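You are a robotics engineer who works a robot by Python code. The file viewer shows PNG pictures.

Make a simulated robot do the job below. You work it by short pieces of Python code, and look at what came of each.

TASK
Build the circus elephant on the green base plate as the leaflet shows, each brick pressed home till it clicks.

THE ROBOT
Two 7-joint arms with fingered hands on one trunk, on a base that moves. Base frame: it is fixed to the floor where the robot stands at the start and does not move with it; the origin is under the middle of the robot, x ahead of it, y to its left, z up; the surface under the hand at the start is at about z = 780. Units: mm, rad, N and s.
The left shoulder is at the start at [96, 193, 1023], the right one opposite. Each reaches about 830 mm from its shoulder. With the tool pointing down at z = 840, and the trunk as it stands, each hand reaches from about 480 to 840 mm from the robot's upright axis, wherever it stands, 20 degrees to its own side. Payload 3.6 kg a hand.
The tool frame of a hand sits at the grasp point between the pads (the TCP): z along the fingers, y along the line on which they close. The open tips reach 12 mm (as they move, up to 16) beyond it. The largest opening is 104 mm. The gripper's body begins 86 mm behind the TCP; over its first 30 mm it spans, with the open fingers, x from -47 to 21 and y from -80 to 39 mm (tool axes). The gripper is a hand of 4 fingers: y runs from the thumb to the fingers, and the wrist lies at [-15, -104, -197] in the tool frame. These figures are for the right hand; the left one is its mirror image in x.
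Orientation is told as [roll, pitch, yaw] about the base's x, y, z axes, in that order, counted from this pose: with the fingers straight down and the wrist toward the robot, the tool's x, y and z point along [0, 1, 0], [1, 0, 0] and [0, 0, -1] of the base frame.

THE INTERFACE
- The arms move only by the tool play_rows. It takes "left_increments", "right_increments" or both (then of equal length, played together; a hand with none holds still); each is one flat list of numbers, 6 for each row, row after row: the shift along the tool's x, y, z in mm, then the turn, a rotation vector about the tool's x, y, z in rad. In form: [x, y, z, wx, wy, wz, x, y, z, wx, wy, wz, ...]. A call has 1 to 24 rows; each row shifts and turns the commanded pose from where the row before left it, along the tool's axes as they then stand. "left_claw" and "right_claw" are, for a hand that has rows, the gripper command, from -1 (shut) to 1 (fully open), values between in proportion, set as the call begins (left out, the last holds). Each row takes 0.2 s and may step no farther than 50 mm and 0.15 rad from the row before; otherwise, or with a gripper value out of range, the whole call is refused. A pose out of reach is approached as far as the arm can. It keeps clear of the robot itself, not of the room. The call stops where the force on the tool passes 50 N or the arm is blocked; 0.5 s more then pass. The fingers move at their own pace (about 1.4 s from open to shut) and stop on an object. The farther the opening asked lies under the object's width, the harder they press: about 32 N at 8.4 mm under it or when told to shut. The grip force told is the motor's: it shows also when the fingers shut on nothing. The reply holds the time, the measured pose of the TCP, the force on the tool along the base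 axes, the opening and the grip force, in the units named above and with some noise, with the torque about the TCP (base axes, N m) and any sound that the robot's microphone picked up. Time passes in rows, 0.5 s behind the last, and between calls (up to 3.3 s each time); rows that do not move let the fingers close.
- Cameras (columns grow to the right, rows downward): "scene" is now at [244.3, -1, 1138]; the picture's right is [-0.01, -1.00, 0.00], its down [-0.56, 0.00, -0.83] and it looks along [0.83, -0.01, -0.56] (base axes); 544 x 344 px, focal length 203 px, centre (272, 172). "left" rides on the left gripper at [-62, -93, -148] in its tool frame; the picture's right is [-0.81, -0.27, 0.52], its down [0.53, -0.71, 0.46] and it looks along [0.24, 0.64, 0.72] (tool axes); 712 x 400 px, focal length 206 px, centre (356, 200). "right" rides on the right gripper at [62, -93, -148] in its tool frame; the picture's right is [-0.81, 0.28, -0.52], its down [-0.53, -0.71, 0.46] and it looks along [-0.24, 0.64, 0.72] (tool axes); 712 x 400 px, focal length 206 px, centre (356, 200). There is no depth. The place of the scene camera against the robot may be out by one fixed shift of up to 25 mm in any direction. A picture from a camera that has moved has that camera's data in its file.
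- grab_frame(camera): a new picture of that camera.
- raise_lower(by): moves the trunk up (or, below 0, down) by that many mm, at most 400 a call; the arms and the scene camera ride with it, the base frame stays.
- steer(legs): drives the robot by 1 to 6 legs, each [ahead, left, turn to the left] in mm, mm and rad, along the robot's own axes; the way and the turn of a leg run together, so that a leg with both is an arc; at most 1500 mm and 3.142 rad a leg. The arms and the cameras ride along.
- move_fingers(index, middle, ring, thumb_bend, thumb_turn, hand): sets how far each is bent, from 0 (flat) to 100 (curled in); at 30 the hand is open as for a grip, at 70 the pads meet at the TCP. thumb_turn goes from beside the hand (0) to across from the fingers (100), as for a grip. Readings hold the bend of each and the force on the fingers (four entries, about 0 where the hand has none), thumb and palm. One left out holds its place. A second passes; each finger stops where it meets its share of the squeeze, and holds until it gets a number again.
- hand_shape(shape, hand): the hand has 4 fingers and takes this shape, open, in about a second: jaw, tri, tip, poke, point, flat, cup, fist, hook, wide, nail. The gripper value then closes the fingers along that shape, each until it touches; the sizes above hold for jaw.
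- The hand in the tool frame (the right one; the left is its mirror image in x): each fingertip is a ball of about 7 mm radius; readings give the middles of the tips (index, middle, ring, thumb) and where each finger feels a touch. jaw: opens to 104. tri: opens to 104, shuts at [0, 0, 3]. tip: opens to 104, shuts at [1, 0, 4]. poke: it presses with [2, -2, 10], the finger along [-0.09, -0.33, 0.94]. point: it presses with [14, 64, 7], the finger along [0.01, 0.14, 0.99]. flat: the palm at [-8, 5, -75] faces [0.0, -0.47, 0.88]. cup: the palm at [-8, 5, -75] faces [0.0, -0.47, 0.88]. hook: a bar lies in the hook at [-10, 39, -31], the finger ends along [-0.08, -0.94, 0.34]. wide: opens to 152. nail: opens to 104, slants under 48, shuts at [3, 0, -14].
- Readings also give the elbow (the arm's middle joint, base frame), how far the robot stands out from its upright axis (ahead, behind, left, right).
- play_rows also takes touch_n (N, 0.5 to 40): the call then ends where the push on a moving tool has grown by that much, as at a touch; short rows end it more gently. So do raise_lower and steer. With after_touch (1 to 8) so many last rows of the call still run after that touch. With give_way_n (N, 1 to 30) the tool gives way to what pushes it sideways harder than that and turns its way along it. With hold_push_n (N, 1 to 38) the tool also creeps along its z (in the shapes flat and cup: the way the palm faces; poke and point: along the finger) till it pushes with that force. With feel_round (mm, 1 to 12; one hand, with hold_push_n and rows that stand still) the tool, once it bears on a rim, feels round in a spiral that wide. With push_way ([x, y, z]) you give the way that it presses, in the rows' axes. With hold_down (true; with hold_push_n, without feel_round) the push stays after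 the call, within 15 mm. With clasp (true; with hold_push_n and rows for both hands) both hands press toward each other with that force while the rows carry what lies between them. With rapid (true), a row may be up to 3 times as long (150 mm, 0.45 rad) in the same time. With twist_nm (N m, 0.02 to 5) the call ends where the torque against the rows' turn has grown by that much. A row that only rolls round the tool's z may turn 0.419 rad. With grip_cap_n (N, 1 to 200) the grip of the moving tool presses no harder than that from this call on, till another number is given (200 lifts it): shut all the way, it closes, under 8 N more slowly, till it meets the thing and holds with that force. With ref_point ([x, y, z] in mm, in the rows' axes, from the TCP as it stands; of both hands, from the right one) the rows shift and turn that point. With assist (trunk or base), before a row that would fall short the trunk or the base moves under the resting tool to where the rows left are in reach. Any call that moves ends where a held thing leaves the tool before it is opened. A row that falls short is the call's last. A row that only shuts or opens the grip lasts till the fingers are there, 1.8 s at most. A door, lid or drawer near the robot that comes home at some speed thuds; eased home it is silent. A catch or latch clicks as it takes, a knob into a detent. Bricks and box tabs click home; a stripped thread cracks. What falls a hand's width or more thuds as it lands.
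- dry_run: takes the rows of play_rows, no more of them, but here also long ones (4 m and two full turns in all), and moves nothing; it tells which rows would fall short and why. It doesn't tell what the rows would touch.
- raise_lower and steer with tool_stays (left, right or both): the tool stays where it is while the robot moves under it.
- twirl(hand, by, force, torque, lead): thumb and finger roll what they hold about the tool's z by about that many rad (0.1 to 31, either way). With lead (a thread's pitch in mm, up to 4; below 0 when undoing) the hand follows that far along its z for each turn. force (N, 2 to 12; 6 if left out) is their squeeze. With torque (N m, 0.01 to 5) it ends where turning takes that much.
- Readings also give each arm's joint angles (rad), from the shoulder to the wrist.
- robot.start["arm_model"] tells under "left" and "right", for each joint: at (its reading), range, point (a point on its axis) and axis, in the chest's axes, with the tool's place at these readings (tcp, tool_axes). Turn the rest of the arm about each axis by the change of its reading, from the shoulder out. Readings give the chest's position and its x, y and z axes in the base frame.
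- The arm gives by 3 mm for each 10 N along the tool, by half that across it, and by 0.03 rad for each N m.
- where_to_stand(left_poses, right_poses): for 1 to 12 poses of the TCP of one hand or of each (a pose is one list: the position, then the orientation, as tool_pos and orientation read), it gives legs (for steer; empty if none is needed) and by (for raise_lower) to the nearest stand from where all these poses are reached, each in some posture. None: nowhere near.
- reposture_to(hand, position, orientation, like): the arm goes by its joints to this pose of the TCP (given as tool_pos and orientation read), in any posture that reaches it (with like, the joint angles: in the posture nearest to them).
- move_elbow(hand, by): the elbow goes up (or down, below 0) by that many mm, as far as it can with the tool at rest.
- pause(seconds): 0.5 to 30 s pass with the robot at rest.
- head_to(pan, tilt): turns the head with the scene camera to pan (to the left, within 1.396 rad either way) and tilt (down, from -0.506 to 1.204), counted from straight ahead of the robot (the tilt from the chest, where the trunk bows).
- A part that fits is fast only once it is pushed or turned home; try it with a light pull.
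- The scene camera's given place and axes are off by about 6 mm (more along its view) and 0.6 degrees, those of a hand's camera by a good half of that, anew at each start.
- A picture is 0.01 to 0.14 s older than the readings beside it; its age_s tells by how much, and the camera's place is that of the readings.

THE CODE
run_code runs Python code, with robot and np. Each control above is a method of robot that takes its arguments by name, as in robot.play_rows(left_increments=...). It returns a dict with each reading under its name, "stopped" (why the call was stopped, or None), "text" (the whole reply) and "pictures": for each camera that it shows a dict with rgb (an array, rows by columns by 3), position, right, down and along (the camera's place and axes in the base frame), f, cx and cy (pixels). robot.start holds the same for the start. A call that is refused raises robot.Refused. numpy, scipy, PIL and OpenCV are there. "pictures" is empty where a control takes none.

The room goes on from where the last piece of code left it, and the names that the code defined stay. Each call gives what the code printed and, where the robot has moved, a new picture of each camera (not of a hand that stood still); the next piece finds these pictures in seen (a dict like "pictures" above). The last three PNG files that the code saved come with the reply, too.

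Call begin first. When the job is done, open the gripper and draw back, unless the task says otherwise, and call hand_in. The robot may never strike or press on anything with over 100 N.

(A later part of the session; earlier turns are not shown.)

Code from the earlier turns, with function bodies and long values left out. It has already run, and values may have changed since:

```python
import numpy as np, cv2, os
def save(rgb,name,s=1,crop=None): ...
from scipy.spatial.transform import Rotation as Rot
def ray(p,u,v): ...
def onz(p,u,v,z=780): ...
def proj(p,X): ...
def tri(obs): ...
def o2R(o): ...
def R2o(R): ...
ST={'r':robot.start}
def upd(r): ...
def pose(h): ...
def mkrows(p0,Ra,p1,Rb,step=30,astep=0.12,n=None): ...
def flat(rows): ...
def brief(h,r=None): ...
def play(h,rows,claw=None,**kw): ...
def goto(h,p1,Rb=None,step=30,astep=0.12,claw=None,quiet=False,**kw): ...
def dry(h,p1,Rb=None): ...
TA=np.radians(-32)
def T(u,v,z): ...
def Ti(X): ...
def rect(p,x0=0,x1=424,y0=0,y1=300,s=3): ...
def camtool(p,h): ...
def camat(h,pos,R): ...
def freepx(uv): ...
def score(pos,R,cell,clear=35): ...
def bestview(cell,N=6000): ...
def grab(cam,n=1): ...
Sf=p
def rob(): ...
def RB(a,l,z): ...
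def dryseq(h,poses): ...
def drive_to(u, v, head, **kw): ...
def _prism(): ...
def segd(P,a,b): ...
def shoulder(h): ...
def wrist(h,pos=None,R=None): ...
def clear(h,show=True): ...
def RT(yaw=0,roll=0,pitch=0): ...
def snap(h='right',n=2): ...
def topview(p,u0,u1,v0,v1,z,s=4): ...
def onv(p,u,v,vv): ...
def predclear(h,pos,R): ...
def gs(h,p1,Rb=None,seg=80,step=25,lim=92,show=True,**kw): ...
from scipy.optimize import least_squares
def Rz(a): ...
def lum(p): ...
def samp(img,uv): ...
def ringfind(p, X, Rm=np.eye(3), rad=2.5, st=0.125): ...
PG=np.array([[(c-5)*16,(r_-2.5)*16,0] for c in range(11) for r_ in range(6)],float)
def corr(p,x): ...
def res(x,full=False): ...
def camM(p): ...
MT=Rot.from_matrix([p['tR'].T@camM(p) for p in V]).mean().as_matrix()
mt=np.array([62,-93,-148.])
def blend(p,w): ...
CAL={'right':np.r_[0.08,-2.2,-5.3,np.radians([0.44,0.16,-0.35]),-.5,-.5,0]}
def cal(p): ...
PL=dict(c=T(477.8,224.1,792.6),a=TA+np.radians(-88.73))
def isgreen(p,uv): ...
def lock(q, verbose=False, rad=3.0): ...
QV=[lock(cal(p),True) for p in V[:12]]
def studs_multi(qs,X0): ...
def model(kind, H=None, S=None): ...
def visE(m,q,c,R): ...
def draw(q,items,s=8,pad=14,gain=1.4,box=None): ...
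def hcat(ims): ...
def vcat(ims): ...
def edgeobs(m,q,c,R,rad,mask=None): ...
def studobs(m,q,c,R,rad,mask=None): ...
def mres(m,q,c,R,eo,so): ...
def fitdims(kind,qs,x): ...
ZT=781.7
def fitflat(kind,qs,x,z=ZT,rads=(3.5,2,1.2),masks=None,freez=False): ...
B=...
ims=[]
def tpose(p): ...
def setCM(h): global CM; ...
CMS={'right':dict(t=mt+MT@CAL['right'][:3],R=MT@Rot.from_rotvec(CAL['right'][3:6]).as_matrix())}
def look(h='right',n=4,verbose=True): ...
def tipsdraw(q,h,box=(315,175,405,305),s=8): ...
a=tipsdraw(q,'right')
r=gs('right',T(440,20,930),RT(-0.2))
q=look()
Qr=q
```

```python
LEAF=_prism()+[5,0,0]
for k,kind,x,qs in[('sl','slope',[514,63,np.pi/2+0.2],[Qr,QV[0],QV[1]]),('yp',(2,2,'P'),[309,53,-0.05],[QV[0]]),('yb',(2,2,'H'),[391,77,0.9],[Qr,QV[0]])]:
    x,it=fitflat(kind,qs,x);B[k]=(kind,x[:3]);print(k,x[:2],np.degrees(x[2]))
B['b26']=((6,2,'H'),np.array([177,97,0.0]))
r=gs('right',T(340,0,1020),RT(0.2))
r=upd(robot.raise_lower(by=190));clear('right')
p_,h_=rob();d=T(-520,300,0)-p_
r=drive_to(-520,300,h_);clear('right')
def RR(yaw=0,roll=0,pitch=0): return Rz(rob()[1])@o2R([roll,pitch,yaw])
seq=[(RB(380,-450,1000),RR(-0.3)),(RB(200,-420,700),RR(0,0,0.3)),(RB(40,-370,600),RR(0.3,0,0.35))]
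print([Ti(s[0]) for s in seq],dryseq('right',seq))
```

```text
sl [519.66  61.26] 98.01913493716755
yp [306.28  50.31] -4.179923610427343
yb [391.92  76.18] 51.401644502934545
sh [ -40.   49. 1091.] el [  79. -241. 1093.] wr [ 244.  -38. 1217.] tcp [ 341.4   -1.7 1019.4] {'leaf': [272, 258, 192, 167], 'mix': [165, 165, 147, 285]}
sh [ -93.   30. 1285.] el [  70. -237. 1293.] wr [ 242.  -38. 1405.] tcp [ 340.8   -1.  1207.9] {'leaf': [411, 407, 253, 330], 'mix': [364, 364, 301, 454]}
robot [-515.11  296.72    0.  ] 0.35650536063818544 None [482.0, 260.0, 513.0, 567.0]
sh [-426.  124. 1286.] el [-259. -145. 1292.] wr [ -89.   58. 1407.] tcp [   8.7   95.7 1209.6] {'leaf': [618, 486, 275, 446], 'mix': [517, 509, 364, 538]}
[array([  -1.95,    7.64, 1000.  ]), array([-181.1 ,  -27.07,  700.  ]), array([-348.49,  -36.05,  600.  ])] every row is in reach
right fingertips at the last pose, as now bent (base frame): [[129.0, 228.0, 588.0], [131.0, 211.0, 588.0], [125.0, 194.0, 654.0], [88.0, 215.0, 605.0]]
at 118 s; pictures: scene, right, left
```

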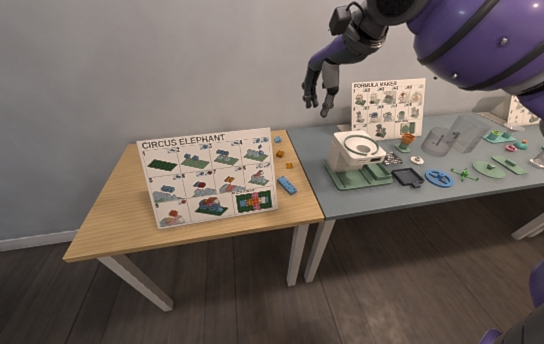

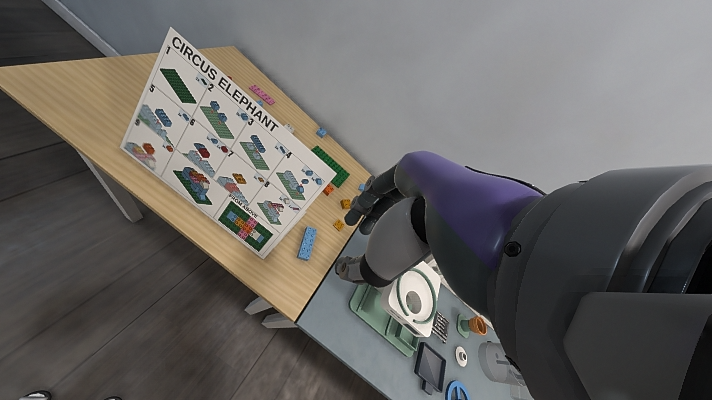

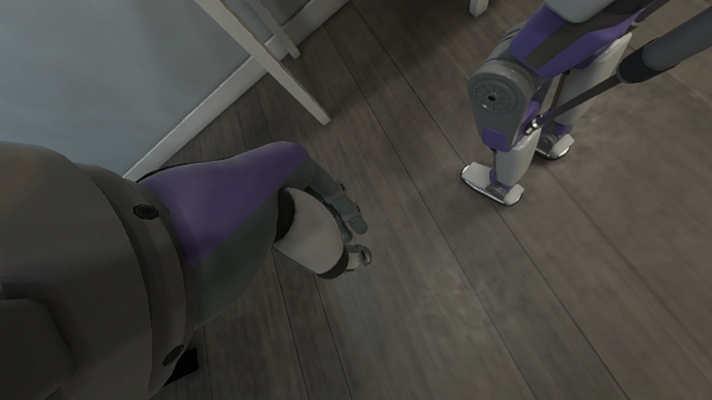

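```python
seq[0]=(RB(320,-450,1000),RR(-0.3))
for p_,R_x in seq: r=goto('right',p_,R_x,step=40)
for p_,R_x in [(RB(200,420,700),RR(0,0,0.3)),(RB(380,450,1000),RR(0.3)),(RB(480,200,1180),RR(0))]: r=goto('left',p_,R_x,step=40)
print(r['stands out'],r['left_joint angles'],r['right_joint angles'])
upd(robot.head_to(pan=1.3,tilt=0.6));Sa=grab('scene',2);save(Sa['rgb'],'a.png',2)
```

```text
right t 120.3 pos [366.5, 84.3, 1000.6] ori [0.003, 0.0, -0.502] F [-0.5, -0.3, -0.4] w 30.3 gf 0.0 elb [5.9, 109.2, 1327.2] stop None
right t 122.7 pos [296.5, 115.2, 809.9] ori [-0.013, 0.196, -0.311] F [-0.7, 0.8, -0.4] w 30.3 gf 0.0 elb [71.4, 83.5, 1263.7] stop None
right t 123.4 pos [296.4, 114.5, 808.6] ori [-0.013, 0.196, -0.311] F [-0.3, 0.1, -0.7] w 30.3 gf 0.1 elb [71.9, 90.2, 1261.1] stop None
left t 125.0 pos [425.0, 959.4, 701.1] ori [-0.001, 0.299, -0.199] F [0.5, 0.0, 1.0] w 9.7 gf 0.0 elb [227.6, 1053.3, 1152.3] stop None
left t 127.2 pos [608.8, 953.4, 1001.4] ori [0.001, 0.004, 0.095] F [0.5, -0.2, -0.8] w 9.7 gf 0.1 elb [240.3, 1077.3, 1230.3] stop None
left t 129.8 pos [655.4, 687.7, 1178.1] ori [0.001, -0.002, -0.205] F [0.2, 0.9, -0.5] w 9.7 gf 0.0 elb [415.8, 977.1, 1399.7] stop None
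[533.0, 260.0, 511.0, 568.0] [-0.583, 2.171, 1.004, 2.065, 1.363, -1.114, 1.129] [1.508, 1.621, -2.265, 1.951, -2.876, 0.415, -1.765]
at 132 s; pictures: scene, right, left, a.png
```

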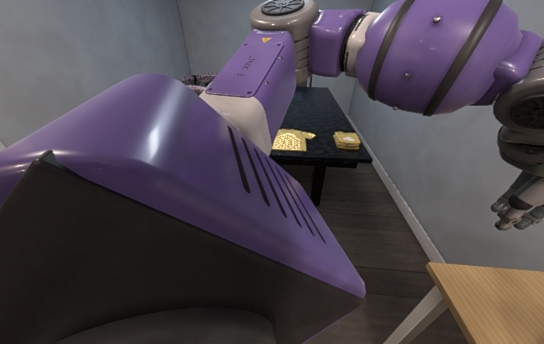

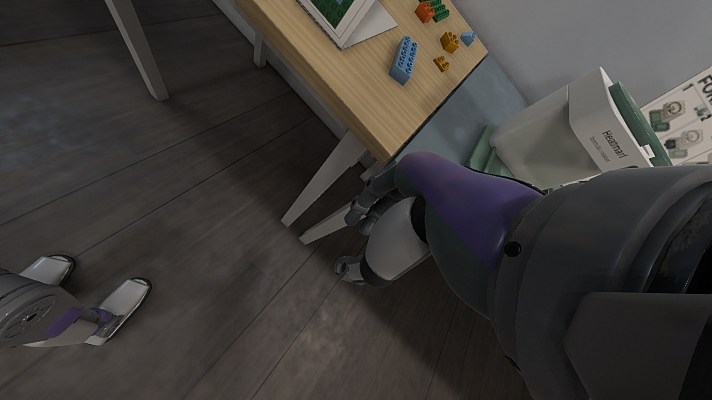

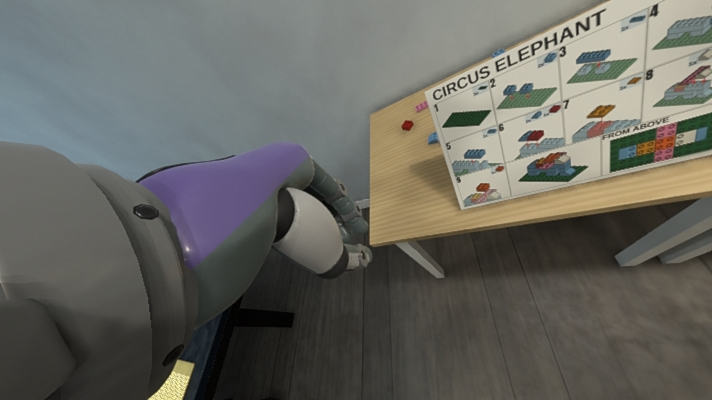

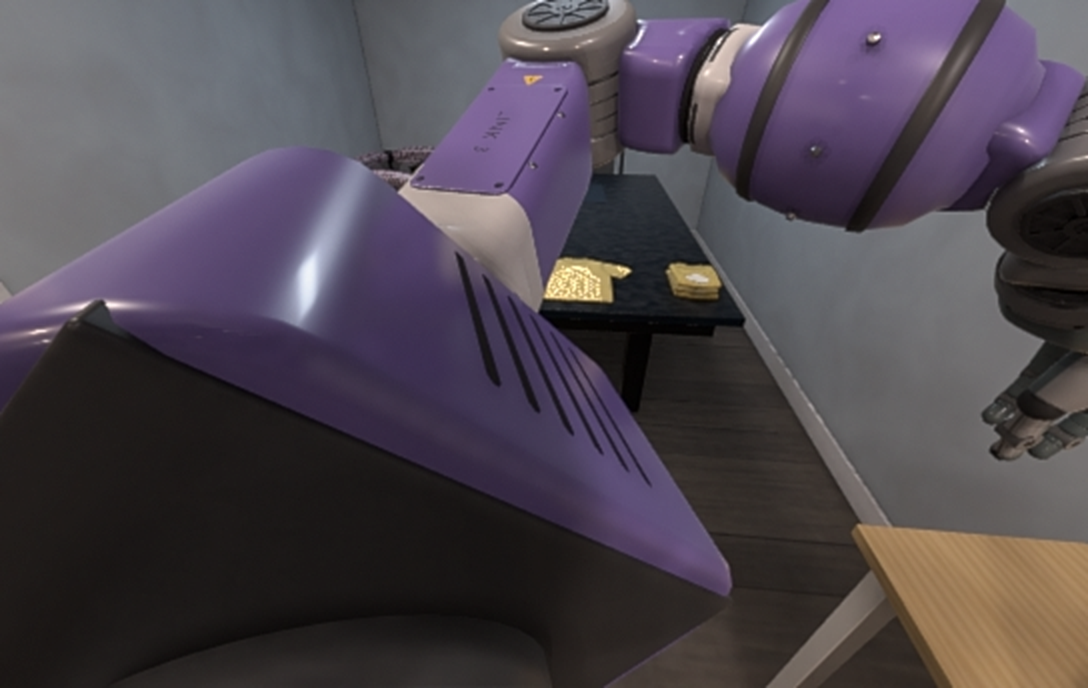

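```python
r=drive_to(-680,420,rob()[1])
def repost(h,pos,R,like):
    r=upd(robot.reposture_to(hand=h,position=[float(x) for x in pos],orientation=[float(x) for x in R2o(R)],like=like));brief(h);print(r[h+'_joint angles'],r['stands out']);return r
HANG=[-0.22,0.7,-0.6,1.3,-0.04,-0.12,0.9]
r=repost('right',RB(40,-350,600),RR(0.3,0,0.35),HANG)
r=repost('left',RB(500,200,1150),RR(0),[1.5,0.9,-0.9,1.6,1.1,-1.6,0.6])
upd(robot.head_to(pan=0.9,tilt=0.7));
```

```text
robot [-680.46  418.86    0.  ] 0.35750536063818544 None [534.0, 260.0, 509.0, 569.0]
right t 138.2 pos [37.4, 429.6, 599.1] ori [0.0, 0.352, 0.1] F [1.2, -0.8, -0.3] w 30.3 gf 0.0 elb [-91.0, 381.8, 1091.0] stop None
[-0.356, 0.869, -0.613, 1.419, -0.063, -0.194, 0.782] [533.0, 260.0, 510.0, 495.0]
left t 142.3 pos [600.4, 875.5, 1149.9] ori [0.003, 0.003, -0.2] F [0.4, 0.3, -0.3] w 9.7 gf 0.0 elb [380.4, 1151.1, 1242.7] stop None
[1.573, 0.941, -1.021, 1.998, 1.035, -1.569, 0.916] [554.0, 260.0, 505.0, 495.0]
at 144 s; pictures: scene, right, left
```

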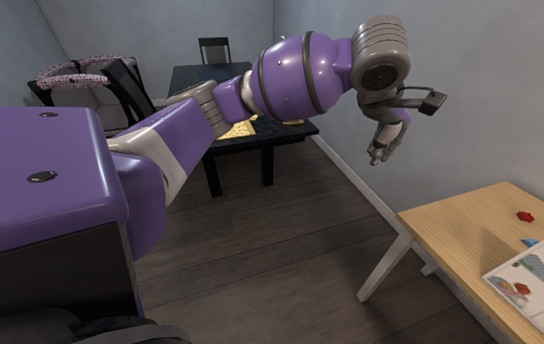

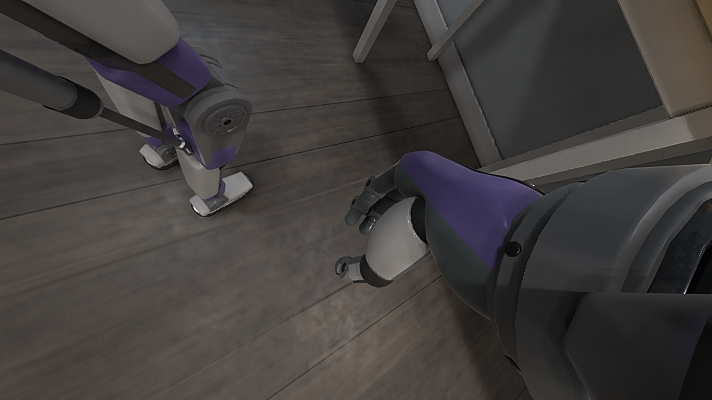

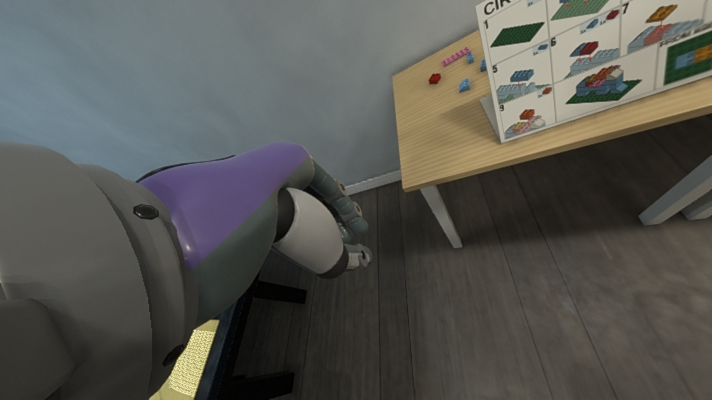

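```python
S4=seen['scene']
print(Ti(tri([(S4,319,130),(Sf,107,133),(Sa,372,161)])[0]),Ti(onz(S4,319,130,760)),Ti(onz(S4,268,185,0)),Ti(onz(S4,216,195,0)),Ti(onz(S4,361,300,0)))
r=drive_to(-520,1110,TA+np.radians(0))
r=drive_to(-300,1130,TA+np.radians(-90))
upd(robot.head_to(pan=0.6,tilt=0.9));
```

```text
[  58.84 1586.56  728.7 ] [  35.35 1549.91  760.  ] [-198.94 1927.54    0.  ] [-701.9  1949.32    0.  ] [ 40.73 788.57   0.  ]
turn None
robot [-522.15 1111.5     0.  ] -0.007494639361814492 None [554.0, 260.0, 505.0, 496.0]
turn None
robot [-300.36 1129.46    0.  ] -1.5764946393618144 None [554.0, 260.0, 506.0, 495.0]
at 160 s; pictures: scene, right, left
```

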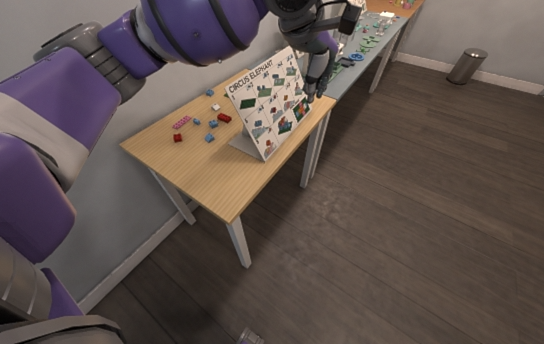

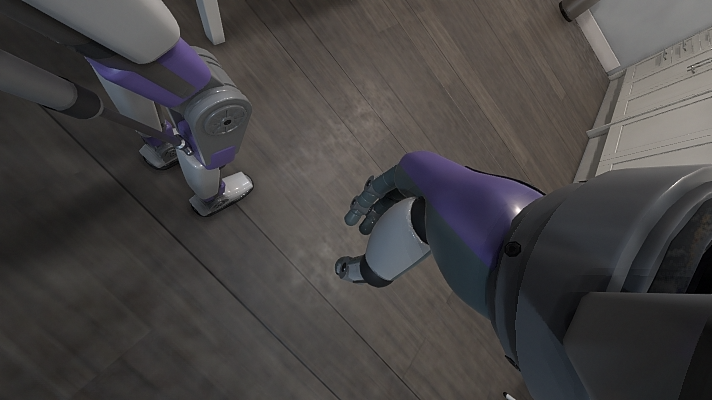

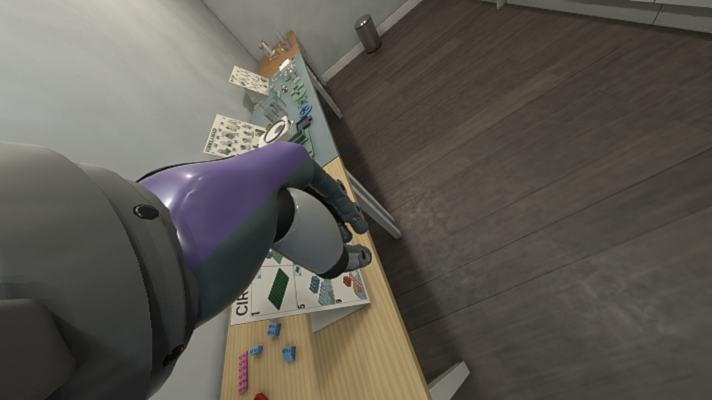

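```python
r=drive_to(60,1130,TA+np.radians(-90));clear('left')
r=goto('left',T(380,640,1150),RT(-np.pi/2));clear('left')
r=drive_to(175,1080,TA+np.radians(-125),tool_stays='left');clear('left')
print(r['left_joint angles'],Ti(r['right_tool_pos']),Ti(r['right_elbow']))
upd(robot.head_to(pan=0.9,tilt=0.85));
```

```text
robot [  60.46 1132.29    0.  ] -1.5774946393618148 None [554.0, 260.0, 506.0, 495.0]
sh [ 255. 1099. 1279.] el [ 491.  899. 1242.] wr [ 278.  732. 1346.] tcp [ 263.3  628.6 1148.9] {'leaf': [459, 340, 119, 285], 'mix': [1075, 943, 775, 912]}
left t 165.5 pos [1085.8, 406.4, 1153.5] ori [0.0, 0.002, -2.129] F [0.4, 0.3, -0.6] w 9.7 gf 0.0 elb [1401.0, 606.4, 1262.7] stop None
sh [ 253. 1104. 1289.] el [ 540.  977. 1263.] wr [ 394.  744. 1351.] tcp [ 378.9  640.5 1153.5] {'leaf': [541, 385, 198, 308], 'mix': [1164, 960, 790, 925]}
turn None
robot [ 142.8  1093.18    0.  ] -2.1644946393618145 None [280.0, 260.0, 526.0, 493.0]
sh [ 290.  965. 1290.] el [ 594.  964. 1368.] wr [ 398.  750. 1349.] tcp [ 382.9  645.9 1152.3] {'leaf': [459, 388, 202, 311], 'mix': [1138, 965, 796, 929]}
[1.426, 2.285, -1.121, 2.491, 1.309, -1.082, 1.016] [-169.7  1254.38  599.8 ] [-163.02 1384.84 1092.5 ]
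at 174 s; pictures: scene, right, left
```

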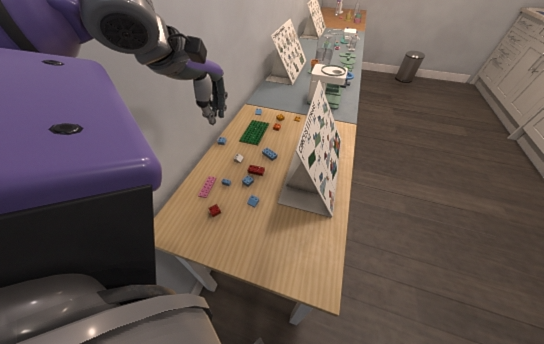

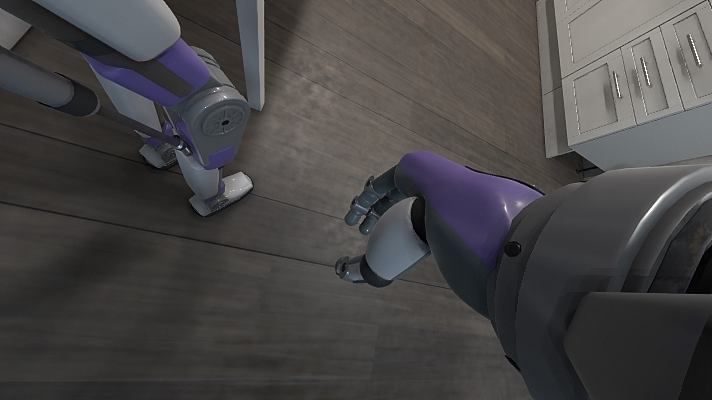

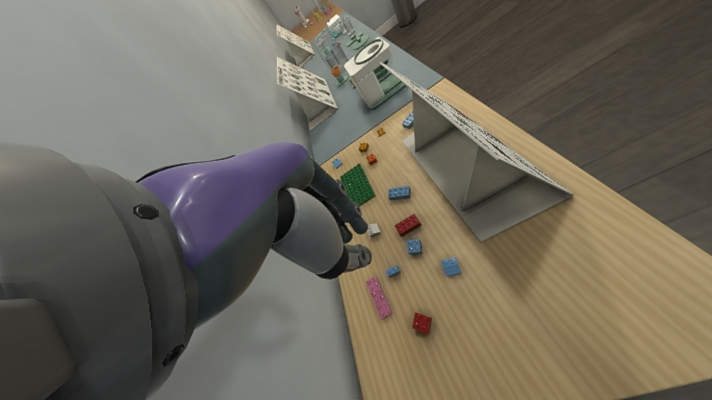

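```python
print(r['text'])
r=goto('left',T(370,520,1130),RT(-np.pi/2),step=20);clear('left')
r=goto('left',T(380,420,1080),RT(-np.pi/2),step=20);clear('left');print(r['left_joint angles'])
```

```text
clock: 173.1
left_tool_pos: [1092.0, 408.9, 1152.3]
left_orientation: [-0.006, 0.0, -2.116]
left_wrist_force: [-0.2, -0.7, -0.2]
left_moment: [-0.04, -0.02, 0.03]
left_width: 9.7
left_finger_force: 0.1
left_shape: jaw
left_bend: [66.0, 66.0, 66.0, 66.0, 100.0]
left_finger forces: [0.0, 0.1, 0.0, 0.0, 0.0, 0.0]
left_fingertips: [[-6.1, 11.7, 3.7], [10.7, 11.8, 3.3], [26.3, 12.9, 0.6], [-0.1, -14.2, 3.2]]
left_joint angles: [1.426, 2.285, -1.121, 2.491, 1.309, -1.082, 1.016]
left_elbow: [1439.5, 567.3, 1367.7]
right_tool_pos: [945.8, 1217.7, 599.8]
right_orientation: [-0.003, 0.351, -2.419]
right_wrist_force: [0.2, 1.2, -0.4]
right_moment: [0.03, -0.02, 0.0]
right_width: 30.3
right_finger_force: 0.1
right_shape: tri
right_bend: [58.0, 58.0, 95.0, 59.0, 100.0]
right_finger forces: [0.0, 0.0, 0.1, 0.0, 0.0, 0.0]
right_fingertips: [[10.0, 22.7, 4.2], [-8.9, 23.1, 3.7], [-25.1, -7.6, -55.1], [0.0, -22.5, 2.5]]
right_joint angles: [-0.332, 0.859, -0.66, 1.37, -0.066, -0.182, 0.796]
right_elbow: [1020.6, 1324.8, 1092.5]
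trunk travel left (down, up): [-511.0, 25.0]
robot x, y, heading: [1125.4, 915.4, -2.723]
stands out: [280.0, 260.0, 526.0, 493.0]
chest position: [1121.1, 912.6, 1294.4]
chest axes: [[-0.8901, -0.3976, -0.2229], [0.4079, -0.913, 0.0], [-0.2035, -0.0909, 0.9749]]
head pan, tilt: [0.6, 0.901]
stops so far: 1
cut short: leg 1
left t 176.2 pos [1013.6, 308.0, 1130.0] ori [-0.003, -0.001, -2.124] F [-0.3, -0.1, 0.2] w 9.7 gf 0.0 elb [1357.4, 478.0, 1340.0] stop None
sh [ 290.  967. 1290.] el [ 571.  845. 1340.] wr [ 385.  623. 1327.] tcp [ 369.9  518.8 1130. ] {'leaf': [458, 326, 168, 244], 'mix': [1076, 841, 667, 805]}
left t 178.0 pos [971.1, 218.7, 1080.7] ori [0.006, 0.002, -2.131] F [-0.3, 0.3, -0.3] w 9.7 gf 0.0 elb [1293.1, 433.7, 1292.4] stop None
sh [ 290.  966. 1290.] el [ 540.  774. 1292.] wr [ 395.  524. 1278.] tcp [ 381.1  420.6 1080.7] {'leaf': [424, 288, 161, 201], 'mix': [986, 732, 560, 695]}
[1.22, 1.609, -1.056, 1.634, 1.161, -1.007, 0.752]
at 178 s; pictures: scene, left
```

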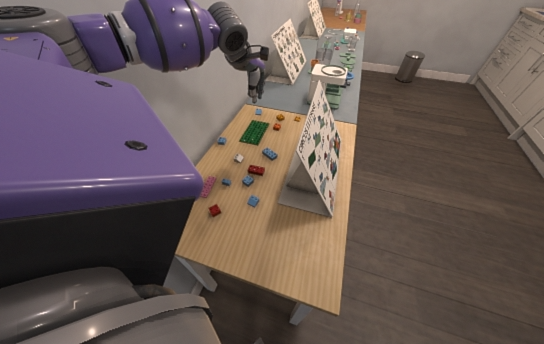

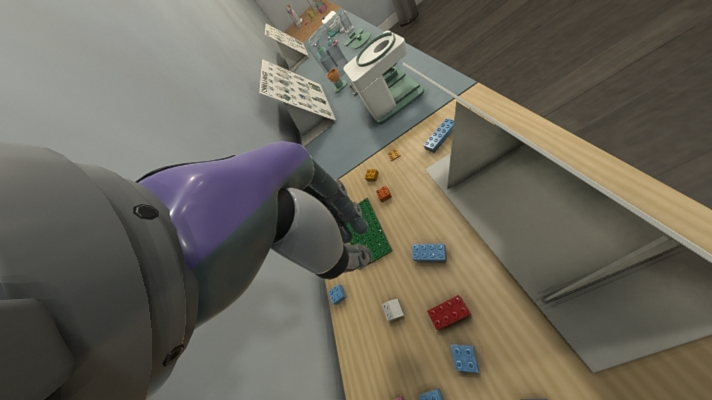

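```python
def gs(h,p1,Rb=None,seg=80,step=25,lim=90,show=True,**kw):
    p0,Ra=pose(h)
    if Rb is None: Rb=Ra
    p1=np.array(p1,float);rv=Rot.from_matrix(Ra.T@Rb).as_rotvec()
    n=int(max(1,np.ceil(np.linalg.norm(p1-p0)/seg),np.ceil(np.linalg.norm(rv)/0.45)))
    for i in range(1,n+1):
        pi=p0+(p1-p0)*i/n;Ri=Ra@Rot.from_rotvec(rv*i/n).as_matrix()
        c=predclear(h,pi,Ri)
        if c is None or min(c['leaf'][:2])<lim or min(c['leaf'][2:])<55 or min(c['mix'])<85 or c['el'][0]>570 or Ti(wrist(h,pi,Ri))[0]>570:
            raise RuntimeError('not clear %s at %s'%(c,Ti(pi)))
        r=goto(h,pi,Ri,step=step,quiet=True,**kw)
        if r['stopped']: print('STOP',r['stopped']);break
        e=np.linalg.norm(pose(h)[0]-pi);ea=Rot.from_matrix(pose(h)[1].T@Ri).magnitude()
        if e>8 or ea>0.05: raise RuntimeError('fell short %.1f mm %.2f rad, joints %s'%(e,ea,r[h+'_joint angles']))
    if show: clear(h)
    return r
r=gs('left',T(385,360,1140),RT(-np.pi/2))
r=upd(robot.raise_lower(by=-190));print(r['stopped']);clear('left')
r=drive_to(200,1072,TA+np.radians(-139),tool_stays='left');clear('left');print(r['left_joint angles'],Ti(r['right_tool_pos']),Ti(r['right_elbow']),'cut short' in r['text'])
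upd(robot.head_to(pan=1.0,tilt=0.7));
```

```text
sh [ 290.  966. 1290.] el [ 499.  736. 1276.] wr [ 402.  465. 1336.] tcp [ 385.6  361.  1138.8] {'leaf': [386, 339, 186, 256], 'mix': [938, 713, 525, 671]}
None
sh [ 258.  918. 1092.] el [ 509.  732. 1126.] wr [ 401.  466. 1150.] tcp [385.5 362.2 953. ] {'leaf': [299, 206, 169, 111], 'mix': [892, 628, 483, 595]}
turn None
robot [ 196.86 1072.72    0.  ] -2.4174946393618146 None [366.0, 280.0, 719.0, 483.0]
sh [ 264.  873. 1092.] el [ 506.  729. 1228.] wr [ 404.  469. 1147.] tcp [389.9 365.1 950.3] {'leaf': [286, 206, 173, 112], 'mix': [915, 630, 487, 597]}
[1.234, 2.192, -1.037, 1.744, 1.583, -0.7, 0.733] [ -64.38 1306.04  409.4 ] [ -16.83 1413.93  905.3 ] False
at 188 s; pictures: scene, right, left
```

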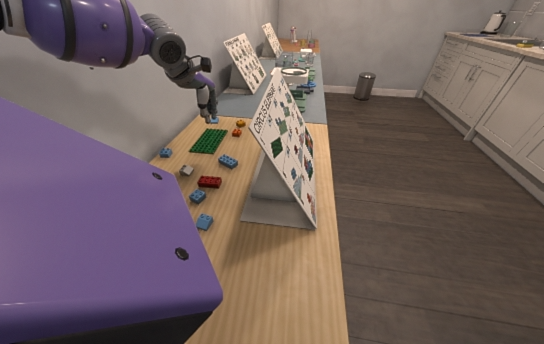

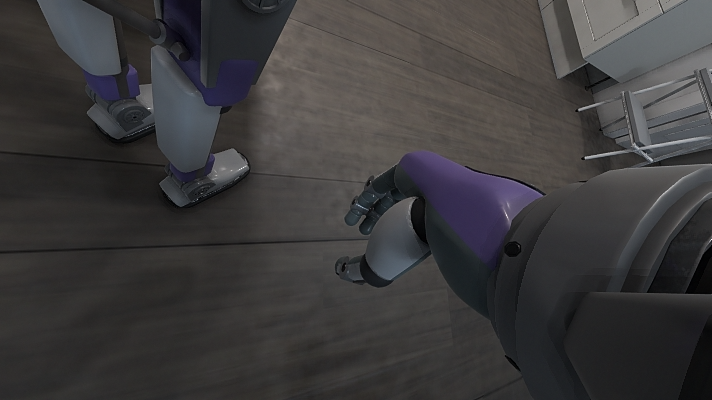

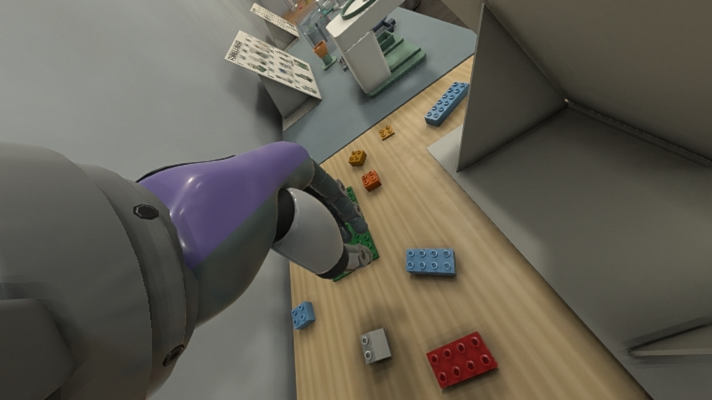

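```python
r=upd(robot.hand_shape(shape='tri',hand='left'));r=play('left',[[0]*6]*5,claw=-0.1)
VL=[]
for u,v,z,yw,ro,pi in [(500,330,920,-1.57,0,0),(520,280,880,-1.57,0,0),(520,290,880,-1.1,0,0),(510,330,880,-0.6,0,0),(520,360,860,-0.1,0,0),(500,370,940,0.1,0,0),(510,330,900,-0.8,0.2,0),(520,270,880,-1.3,0,-0.25)]:
    try:
        r=gs('left',T(u,v,z),RT(yw,ro,pi));VL.append(snap('left',4));print(r['left_joint angles'])
    except RuntimeError as e: print(e)
ims=[topview(p,410,550,110,330,792,2.5) for p in VL]
save(np.clip(vcat([hcat(ims[i:i+3]) for i in range(0,len(ims),3)])*1.6,0,255).astype(np.uint8),'a.png')
```

```text
sh [ 264.  873. 1092.] el [ 521.  719. 1182.] wr [ 516.  434. 1117.] tcp [499.7 329.9 919.8] {'leaf': [282, 300, 268, 214], 'mix': [896, 615, 483, 569]}
[1.45, 2.075, -1.292, 1.346, 1.866, -0.675, 0.173]
sh [ 264.  873. 1092.] el [ 497.  673. 1128.] wr [ 536.  386. 1077.] tcp [519.9 282.1 880.3] {'leaf': [256, 292, 269, 233], 'mix': [833, 568, 451, 521]}
[1.522, 1.838, -1.34, 0.969, 1.963, -0.712, -0.065]
sh [ 263.  873. 1092.] el [ 490.  668. 1160.] wr [ 486.  390. 1076.] tcp [520.2 290.5 879.5] {'leaf': [257, 264, 264, 197], 'mix': [835, 554, 459, 482]}
[1.21, 1.899, -1.159, 1.178, 1.517, -0.744, 0.881]
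sh [ 264.  873. 1092.] el [ 484.  666. 1178.] wr [ 432.  402. 1078.] tcp [509.1 330.4 880.7] {'leaf': [257, 210, 210, 171], 'mix': [837, 551, 490, 464]}
[1.08, 1.946, -1.04, 1.381, 1.309, -1.07, 1.578]
sh [ 264.  873. 1092.] el [ 475.  651. 1155.] wr [ 418.  385. 1056.] tcp [519.6 360.2 858.9] {'leaf': [245, 195, 195, 197], 'mix': [815, 526, 513, 440]}
[1.018, 1.85, -0.955, 1.297, 1.337, -1.384, 1.962]
sh [ 264.  873. 1092.] el [ 467.  654. 1169.] wr [ 394.  375. 1136.] tcp [499.2 370.5 939.4] {'leaf': [246, 192, 192, 192], 'mix': [820, 538, 516, 451]}
[0.991, 1.871, -0.677, 1.272, 1.337, -1.724, 2.04]
sh [ 264.  873. 1092.] el [ 478.  658. 1174.] wr [ 418.  387. 1097.] tcp [507.7 328.9 900.7] {'leaf': [251, 201, 201, 153], 'mix': [827, 539, 486, 463]}
[1.038, 1.915, -0.909, 1.323, 1.279, -1.183, 1.267]
sh [ 264.  873. 1092.] el [ 494.  679. 1172.] wr [ 496.  420. 1047.] tcp [520.5 271.9 881.6] {'leaf': [263, 272, 270, 203], 'mix': [850, 578, 443, 510]}
[1.185, 1.967, -1.312, 1.312, 1.157, -0.346, 1.178]
at 211 s; pictures: scene, left, a.png
```

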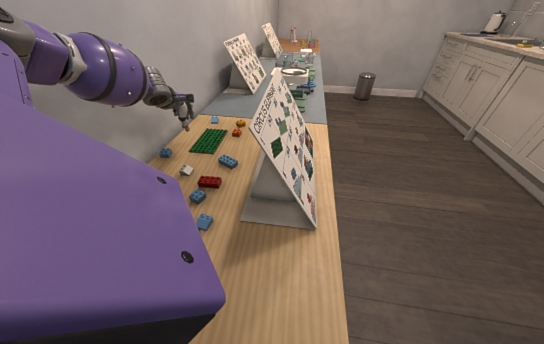

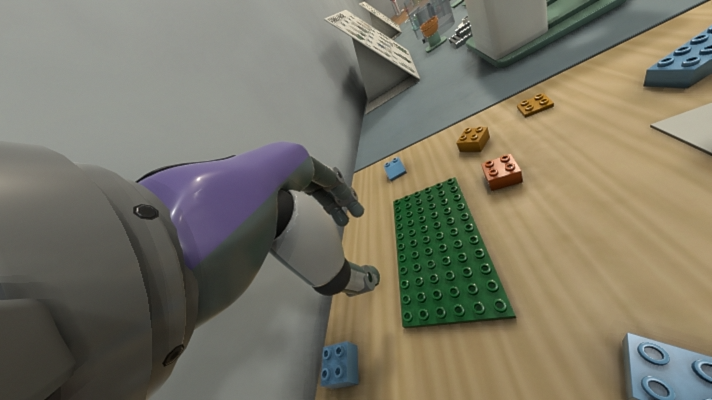

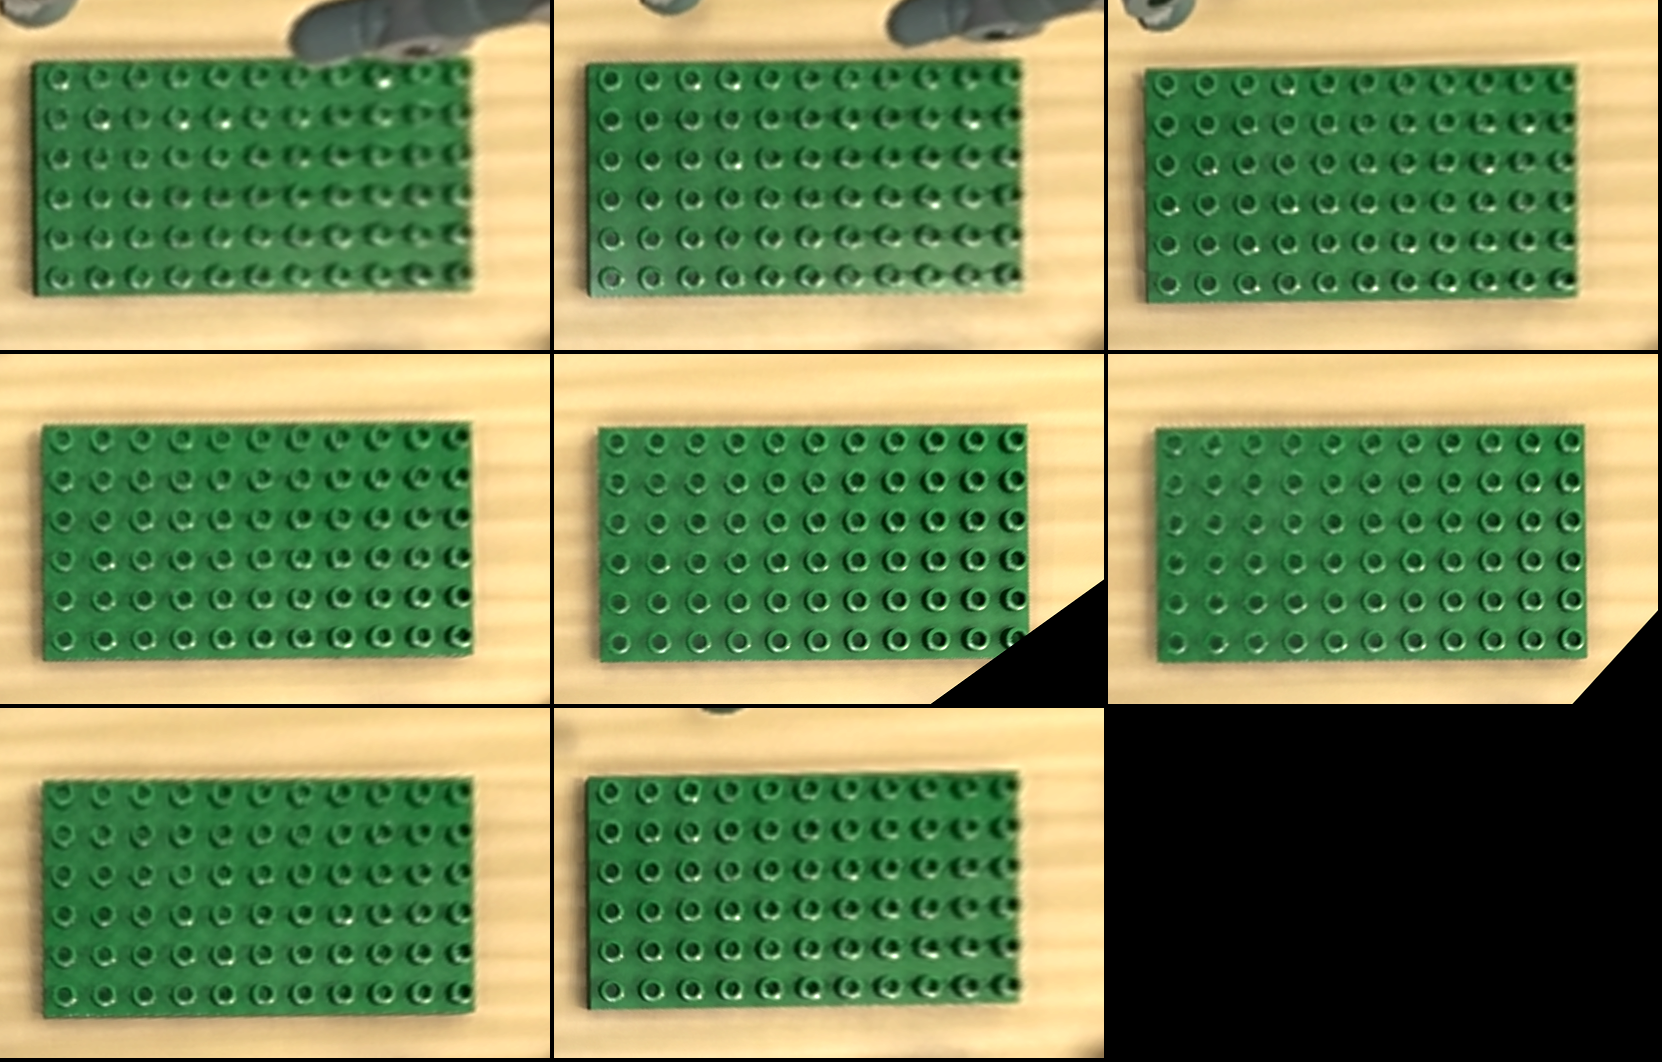

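```python
MTS={'right':MT,'left':Rot.from_matrix([p['tR'].T@camM(p) for p in VL]).mean().as_matrix()};mts={'right':mt,'left':np.array([-62,-93,-148.])}
def blend(p,w):
    h=p['hand'];q=dict(p);q['position']=(1-w)*p['position']+w*(p['tp']+p['tR']@mts[h])
    M=Rot.from_matrix([camM(p),p['tR']@MTS[h]]).mean([1-w+1e-9,w+1e-9]).as_matrix();q['right'],q['down'],q['along']=M.T;return q
def cal(p): return corr(blend(p,0.5),CAL[p['hand']])
CAL['left']=np.r_[np.zeros(6),-.5,-.5,0]
Xs=PL['c']+PG@Rz(PL['a']).T
for it,rad in enumerate((7,3,2)):
    ob=[]
    for p in VL:
        q=cal(p);o=[]
        for k,X in enumerate(Xs):
            if not isgreen(q,proj(q,X)[0]): continue
            Y,s=ringfind(q,X,Rz(PL['a']),rad)
            if s>0.05:o.append((k,*proj(q,Y)[0]))
        ob.append(np.array(o))
    VV=[blend(p,.5) for p in VL]
    f=lambda x:[proj(corr(p,np.r_[x[:6],-.5,-.5,0]),Xs[o[:,0].astype(int)]+x[6:9])-o[:,1:] for p,o in zip(VV,ob)]
    s=least_squares(lambda x:np.r_[np.concatenate(f(x)).ravel(),(x[6:9]-[0,0,-0.7])*3],np.r_[CAL['left'][:6],0,0,0],loss='soft_l1',f_scale=0.5);CAL['left'][:6]=s.x[:6]
    print([len(o) for o in ob],s.x[:3],np.degrees(s.x[3:6]),s.x[6:],np.sqrt(np.mean(s.fun**2)))
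CMS['left']=dict(t=mts['left']+MTS['left']@CAL['left'][:3],R=MTS['left']@Rot.from_rotvec(CAL['left'][3:6]).as_matrix());print(CMS['left']['t'])
def tpose(p):
    C=CMS[p['hand']];R=camM(p)@C['R'].T;return p['position']-R@C['t'],R
QL=[lock(cal(p),True) for p in VL]
save(tipsdraw(QL[-1],'left',box=(310,175,400,305)),'a.png')
x,it=fitflat(*B['b4'][:1],[QL[4],QL[3]],B['b4'][1]);print(x,B['b4'])
```

```text
[45, 44, 50, 50, 51, 55, 50, 52] [ 0.37 -1.24  5.47] [-0.35  0.03 -0.65] [ 1.08 -1.31 -3.67] 0.43806619112087736
[41, 38, 47, 50, 54, 55, 50, 42] [ 0.63 -1.28  5.48] [-0.35 -0.   -0.62] [ 1.04 -1.35 -3.82] 0.4563413789227879
[22, 20, 33, 47, 50, 55, 50, 26] [ 0.89 -1.34  5.48] [-0.39 -0.04 -0.6 ] [ 1.   -1.26 -3.83] 0.4852253849435373
[ -62.1   -88.76 -144.18]
lock 43 0.07 shift [-1.61  1.2   3.04] [ 0.03  0.03 -0.02]
lock 39 0.05 shift [-1.2   1.1   3.93] [ 0.06 -0.03 -0.03]
lock 48 0.04 shift [-0.7   1.61  3.92] [ 0.12 -0.04 -0.06]
lock 50 0.03 shift [-0.68  2.37  3.79] [ 0.12  0.03 -0.15]
lock 64 0.04 shift [-1.44  2.03  3.52] [ 0.18 -0.04 -0.17]
lock 65 0.06 shift [-0.77  2.39  4.22] [ 0.06  0.09 -0.17]
lock 50 0.03 shift [-0.31  2.07  3.53] [ 0.09  0.04 -0.12]
lock 47 0.04 shift [-0.84  1.34  3.77] [0.06 0.01 0.07]
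[592.51 343.86   0.15 781.7 ] ((2, 2, 'H'), array([592.59, 343.9 ,   0.15]))
at 211 s; pictures: a.png
```

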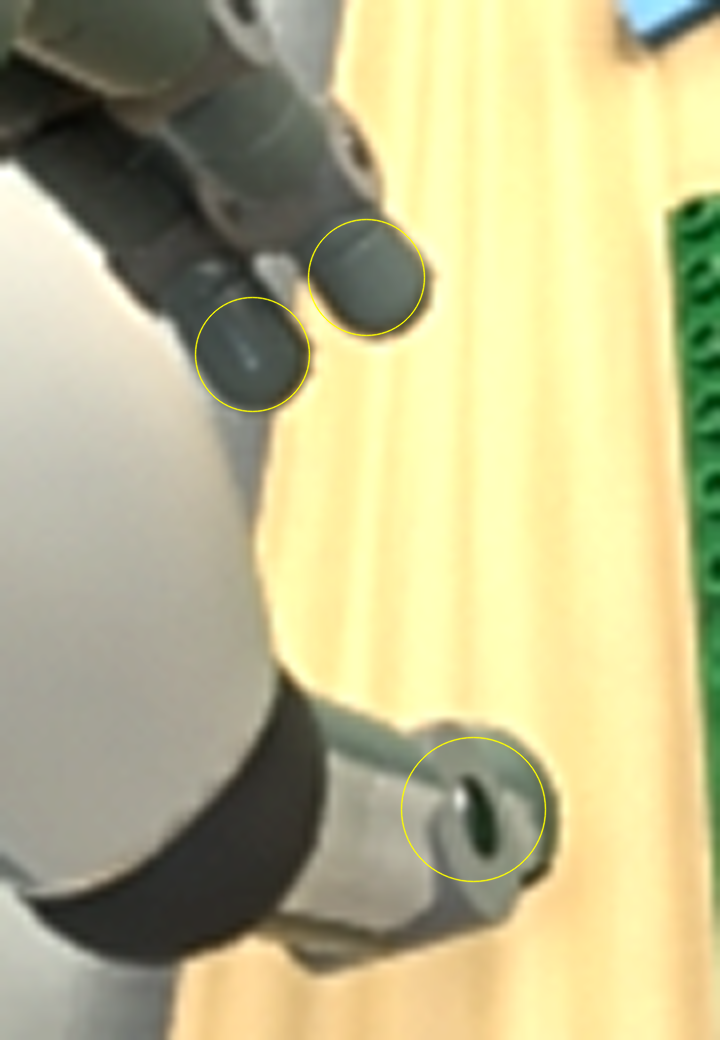

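```python
OFF={'right':np.array([0,0,-0.7]),'left':np.array([1.0,-1.3,-3.8])}   # reading = plate frame + OFF
def cal(p):
    q=corr(blend(p,0.5),CAL[p['hand']]);q['position']=q['position']-OFF[p['hand']];return q
r=gs('left',T(400,270,850),RT(-np.pi/2+0.3))
r=gs('left',T(390,260,803),RT(-np.pi/2+0.3))
r=play('left',[[0,0,1.0,0,0,0]]*20,touch_n=2);brief('left');print(r['left_fingertips'],r['left_finger forces'])
q=look('left');print(Ti(tpose(q)[0]),R2o(tpose(q)[1]),Ti(pose('left')[0]),ST['r']['left_finger forces'])
r=gs('left',T(390,260,860))
```

```text
sh [ 264.  873. 1092.] el [ 471.  639. 1127.] wr [ 385.  375. 1046.] tcp [400.9 271.9 847.9] {'leaf': [234, 161, 147, 92], 'mix': [795, 508, 405, 461]}
sh [ 264.  873. 1092.] el [ 455.  627. 1096.] wr [ 375.  364. 1002.] tcp [391.4 259.7 805. ] {'leaf': [217, 158, 124, 102], 'mix': [773, 488, 403, 446]}
left t 217.8 pos [893.8, 77.3, 791.3] ori [-0.002, -0.003, -1.828] F [0.1, -0.1, 0.7] w 46.8 gf 0.0 elb [1140.9, 353.8, 1087.3] stop stopped in row 16 (left hand): the force on the tool changed by as much as was asked; the commanded pose now lies on the row's line, as far along as the tool got
[[-8.5, 30.4, 3.0], [8.3, 30.1, 4.1], [24.6, -6.3, -55.3], [-0.5, -32.1, 3.3]] [0.0, 0.1, 0.0, 0.1, 0.5, 0.1]
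lock 11 0.02 shift [-0.27 -0.49 -0.49] [-0.01 -0.02 -0.06]
[388.97 257.9  794.56] [-0.   -0.   -1.83] [390.09 257.55 792.  ] [0.0, 0.1, 0.0, 0.1, 0.4, 0.1]
sh [ 264.  873. 1092.] el [ 464.  635. 1118.] wr [ 374.  366. 1056.] tcp [390.9 261.5 859.6] {'leaf': [227, 151, 144, 80], 'mix': [788, 501, 391, 454]}
at 219 s; pictures: scene, left
```

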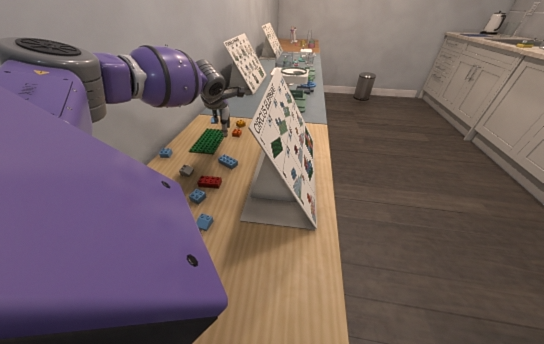

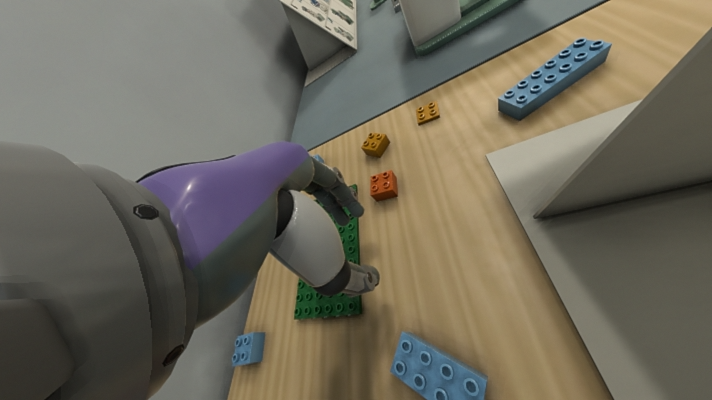

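```python
s=least_squares(lambda x:np.r_[np.concatenate(f(x)).ravel(),(x[6:9]-[0,0,-2.4])*[3,3,100]],np.r_[CAL['left'][:6],0,0,0],loss='linear');CAL['left'][:6]=s.x[:6];OFF['left']=s.x[6:9];print(s.x,np.sqrt(np.mean(s.fun**2)))
CMS['left']=dict(t=mts['left']+MTS['left']@CAL['left'][:3],R=MTS['left']@Rot.from_rotvec(CAL['left'][3:6]).as_matrix());print(CMS['left']['t'])
u,v,a=B['b4'][1]
r=gs('left',T(480,330,860),RT(-0.6))
r=gs('left',T(550,v,850),RT(a),claw=-0.1);print(r['left_joint angles'])
print(dry('left',T(u,v,795),RT(a)))
upd(robot.head_to(pan=1.2,tilt=0.5));S5=grab('scene',4)
X=pose('left')[0];uv=proj(S5,X)[0];print(uv);save(S5['rgb'],'a.png',8,(int(uv[0])-60,int(uv[1])-80,int(uv[0])+60,int(uv[1])+40))
```

```text
[ 0.27 -1.75  4.75 -0.01 -0.   -0.01  0.95 -1.01 -2.4 ] 0.32210959494982455
[ -61.99  -88.76 -145.22]
sh [ 263.  873. 1092.] el [ 480.  659. 1167.] wr [ 404.  400. 1058.] tcp [482.3 330.2 861. ] {'leaf': [252, 181, 181, 145], 'mix': [827, 539, 482, 454]}
sh [ 263.  873. 1092.] el [ 456.  624. 1100.] wr [ 445.  342. 1047.] tcp [551.4 342.8 850.5] {'leaf': [217, 222, 222, 245], 'mix': [772, 490, 489, 416]}
[1.044, 1.637, -0.78, 0.925, 1.19, -1.573, 1.93]
every row is in reach
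left fingertips at the last pose, as now bent (base frame): [[1133.0, 22.0, 792.0], [1140.0, 38.0, 791.0], [1113.0, 68.0, 851.0], [1080.0, 55.0, 792.0]]
[221.66 176.13]
at 225 s; pictures: scene, left, a.png
```

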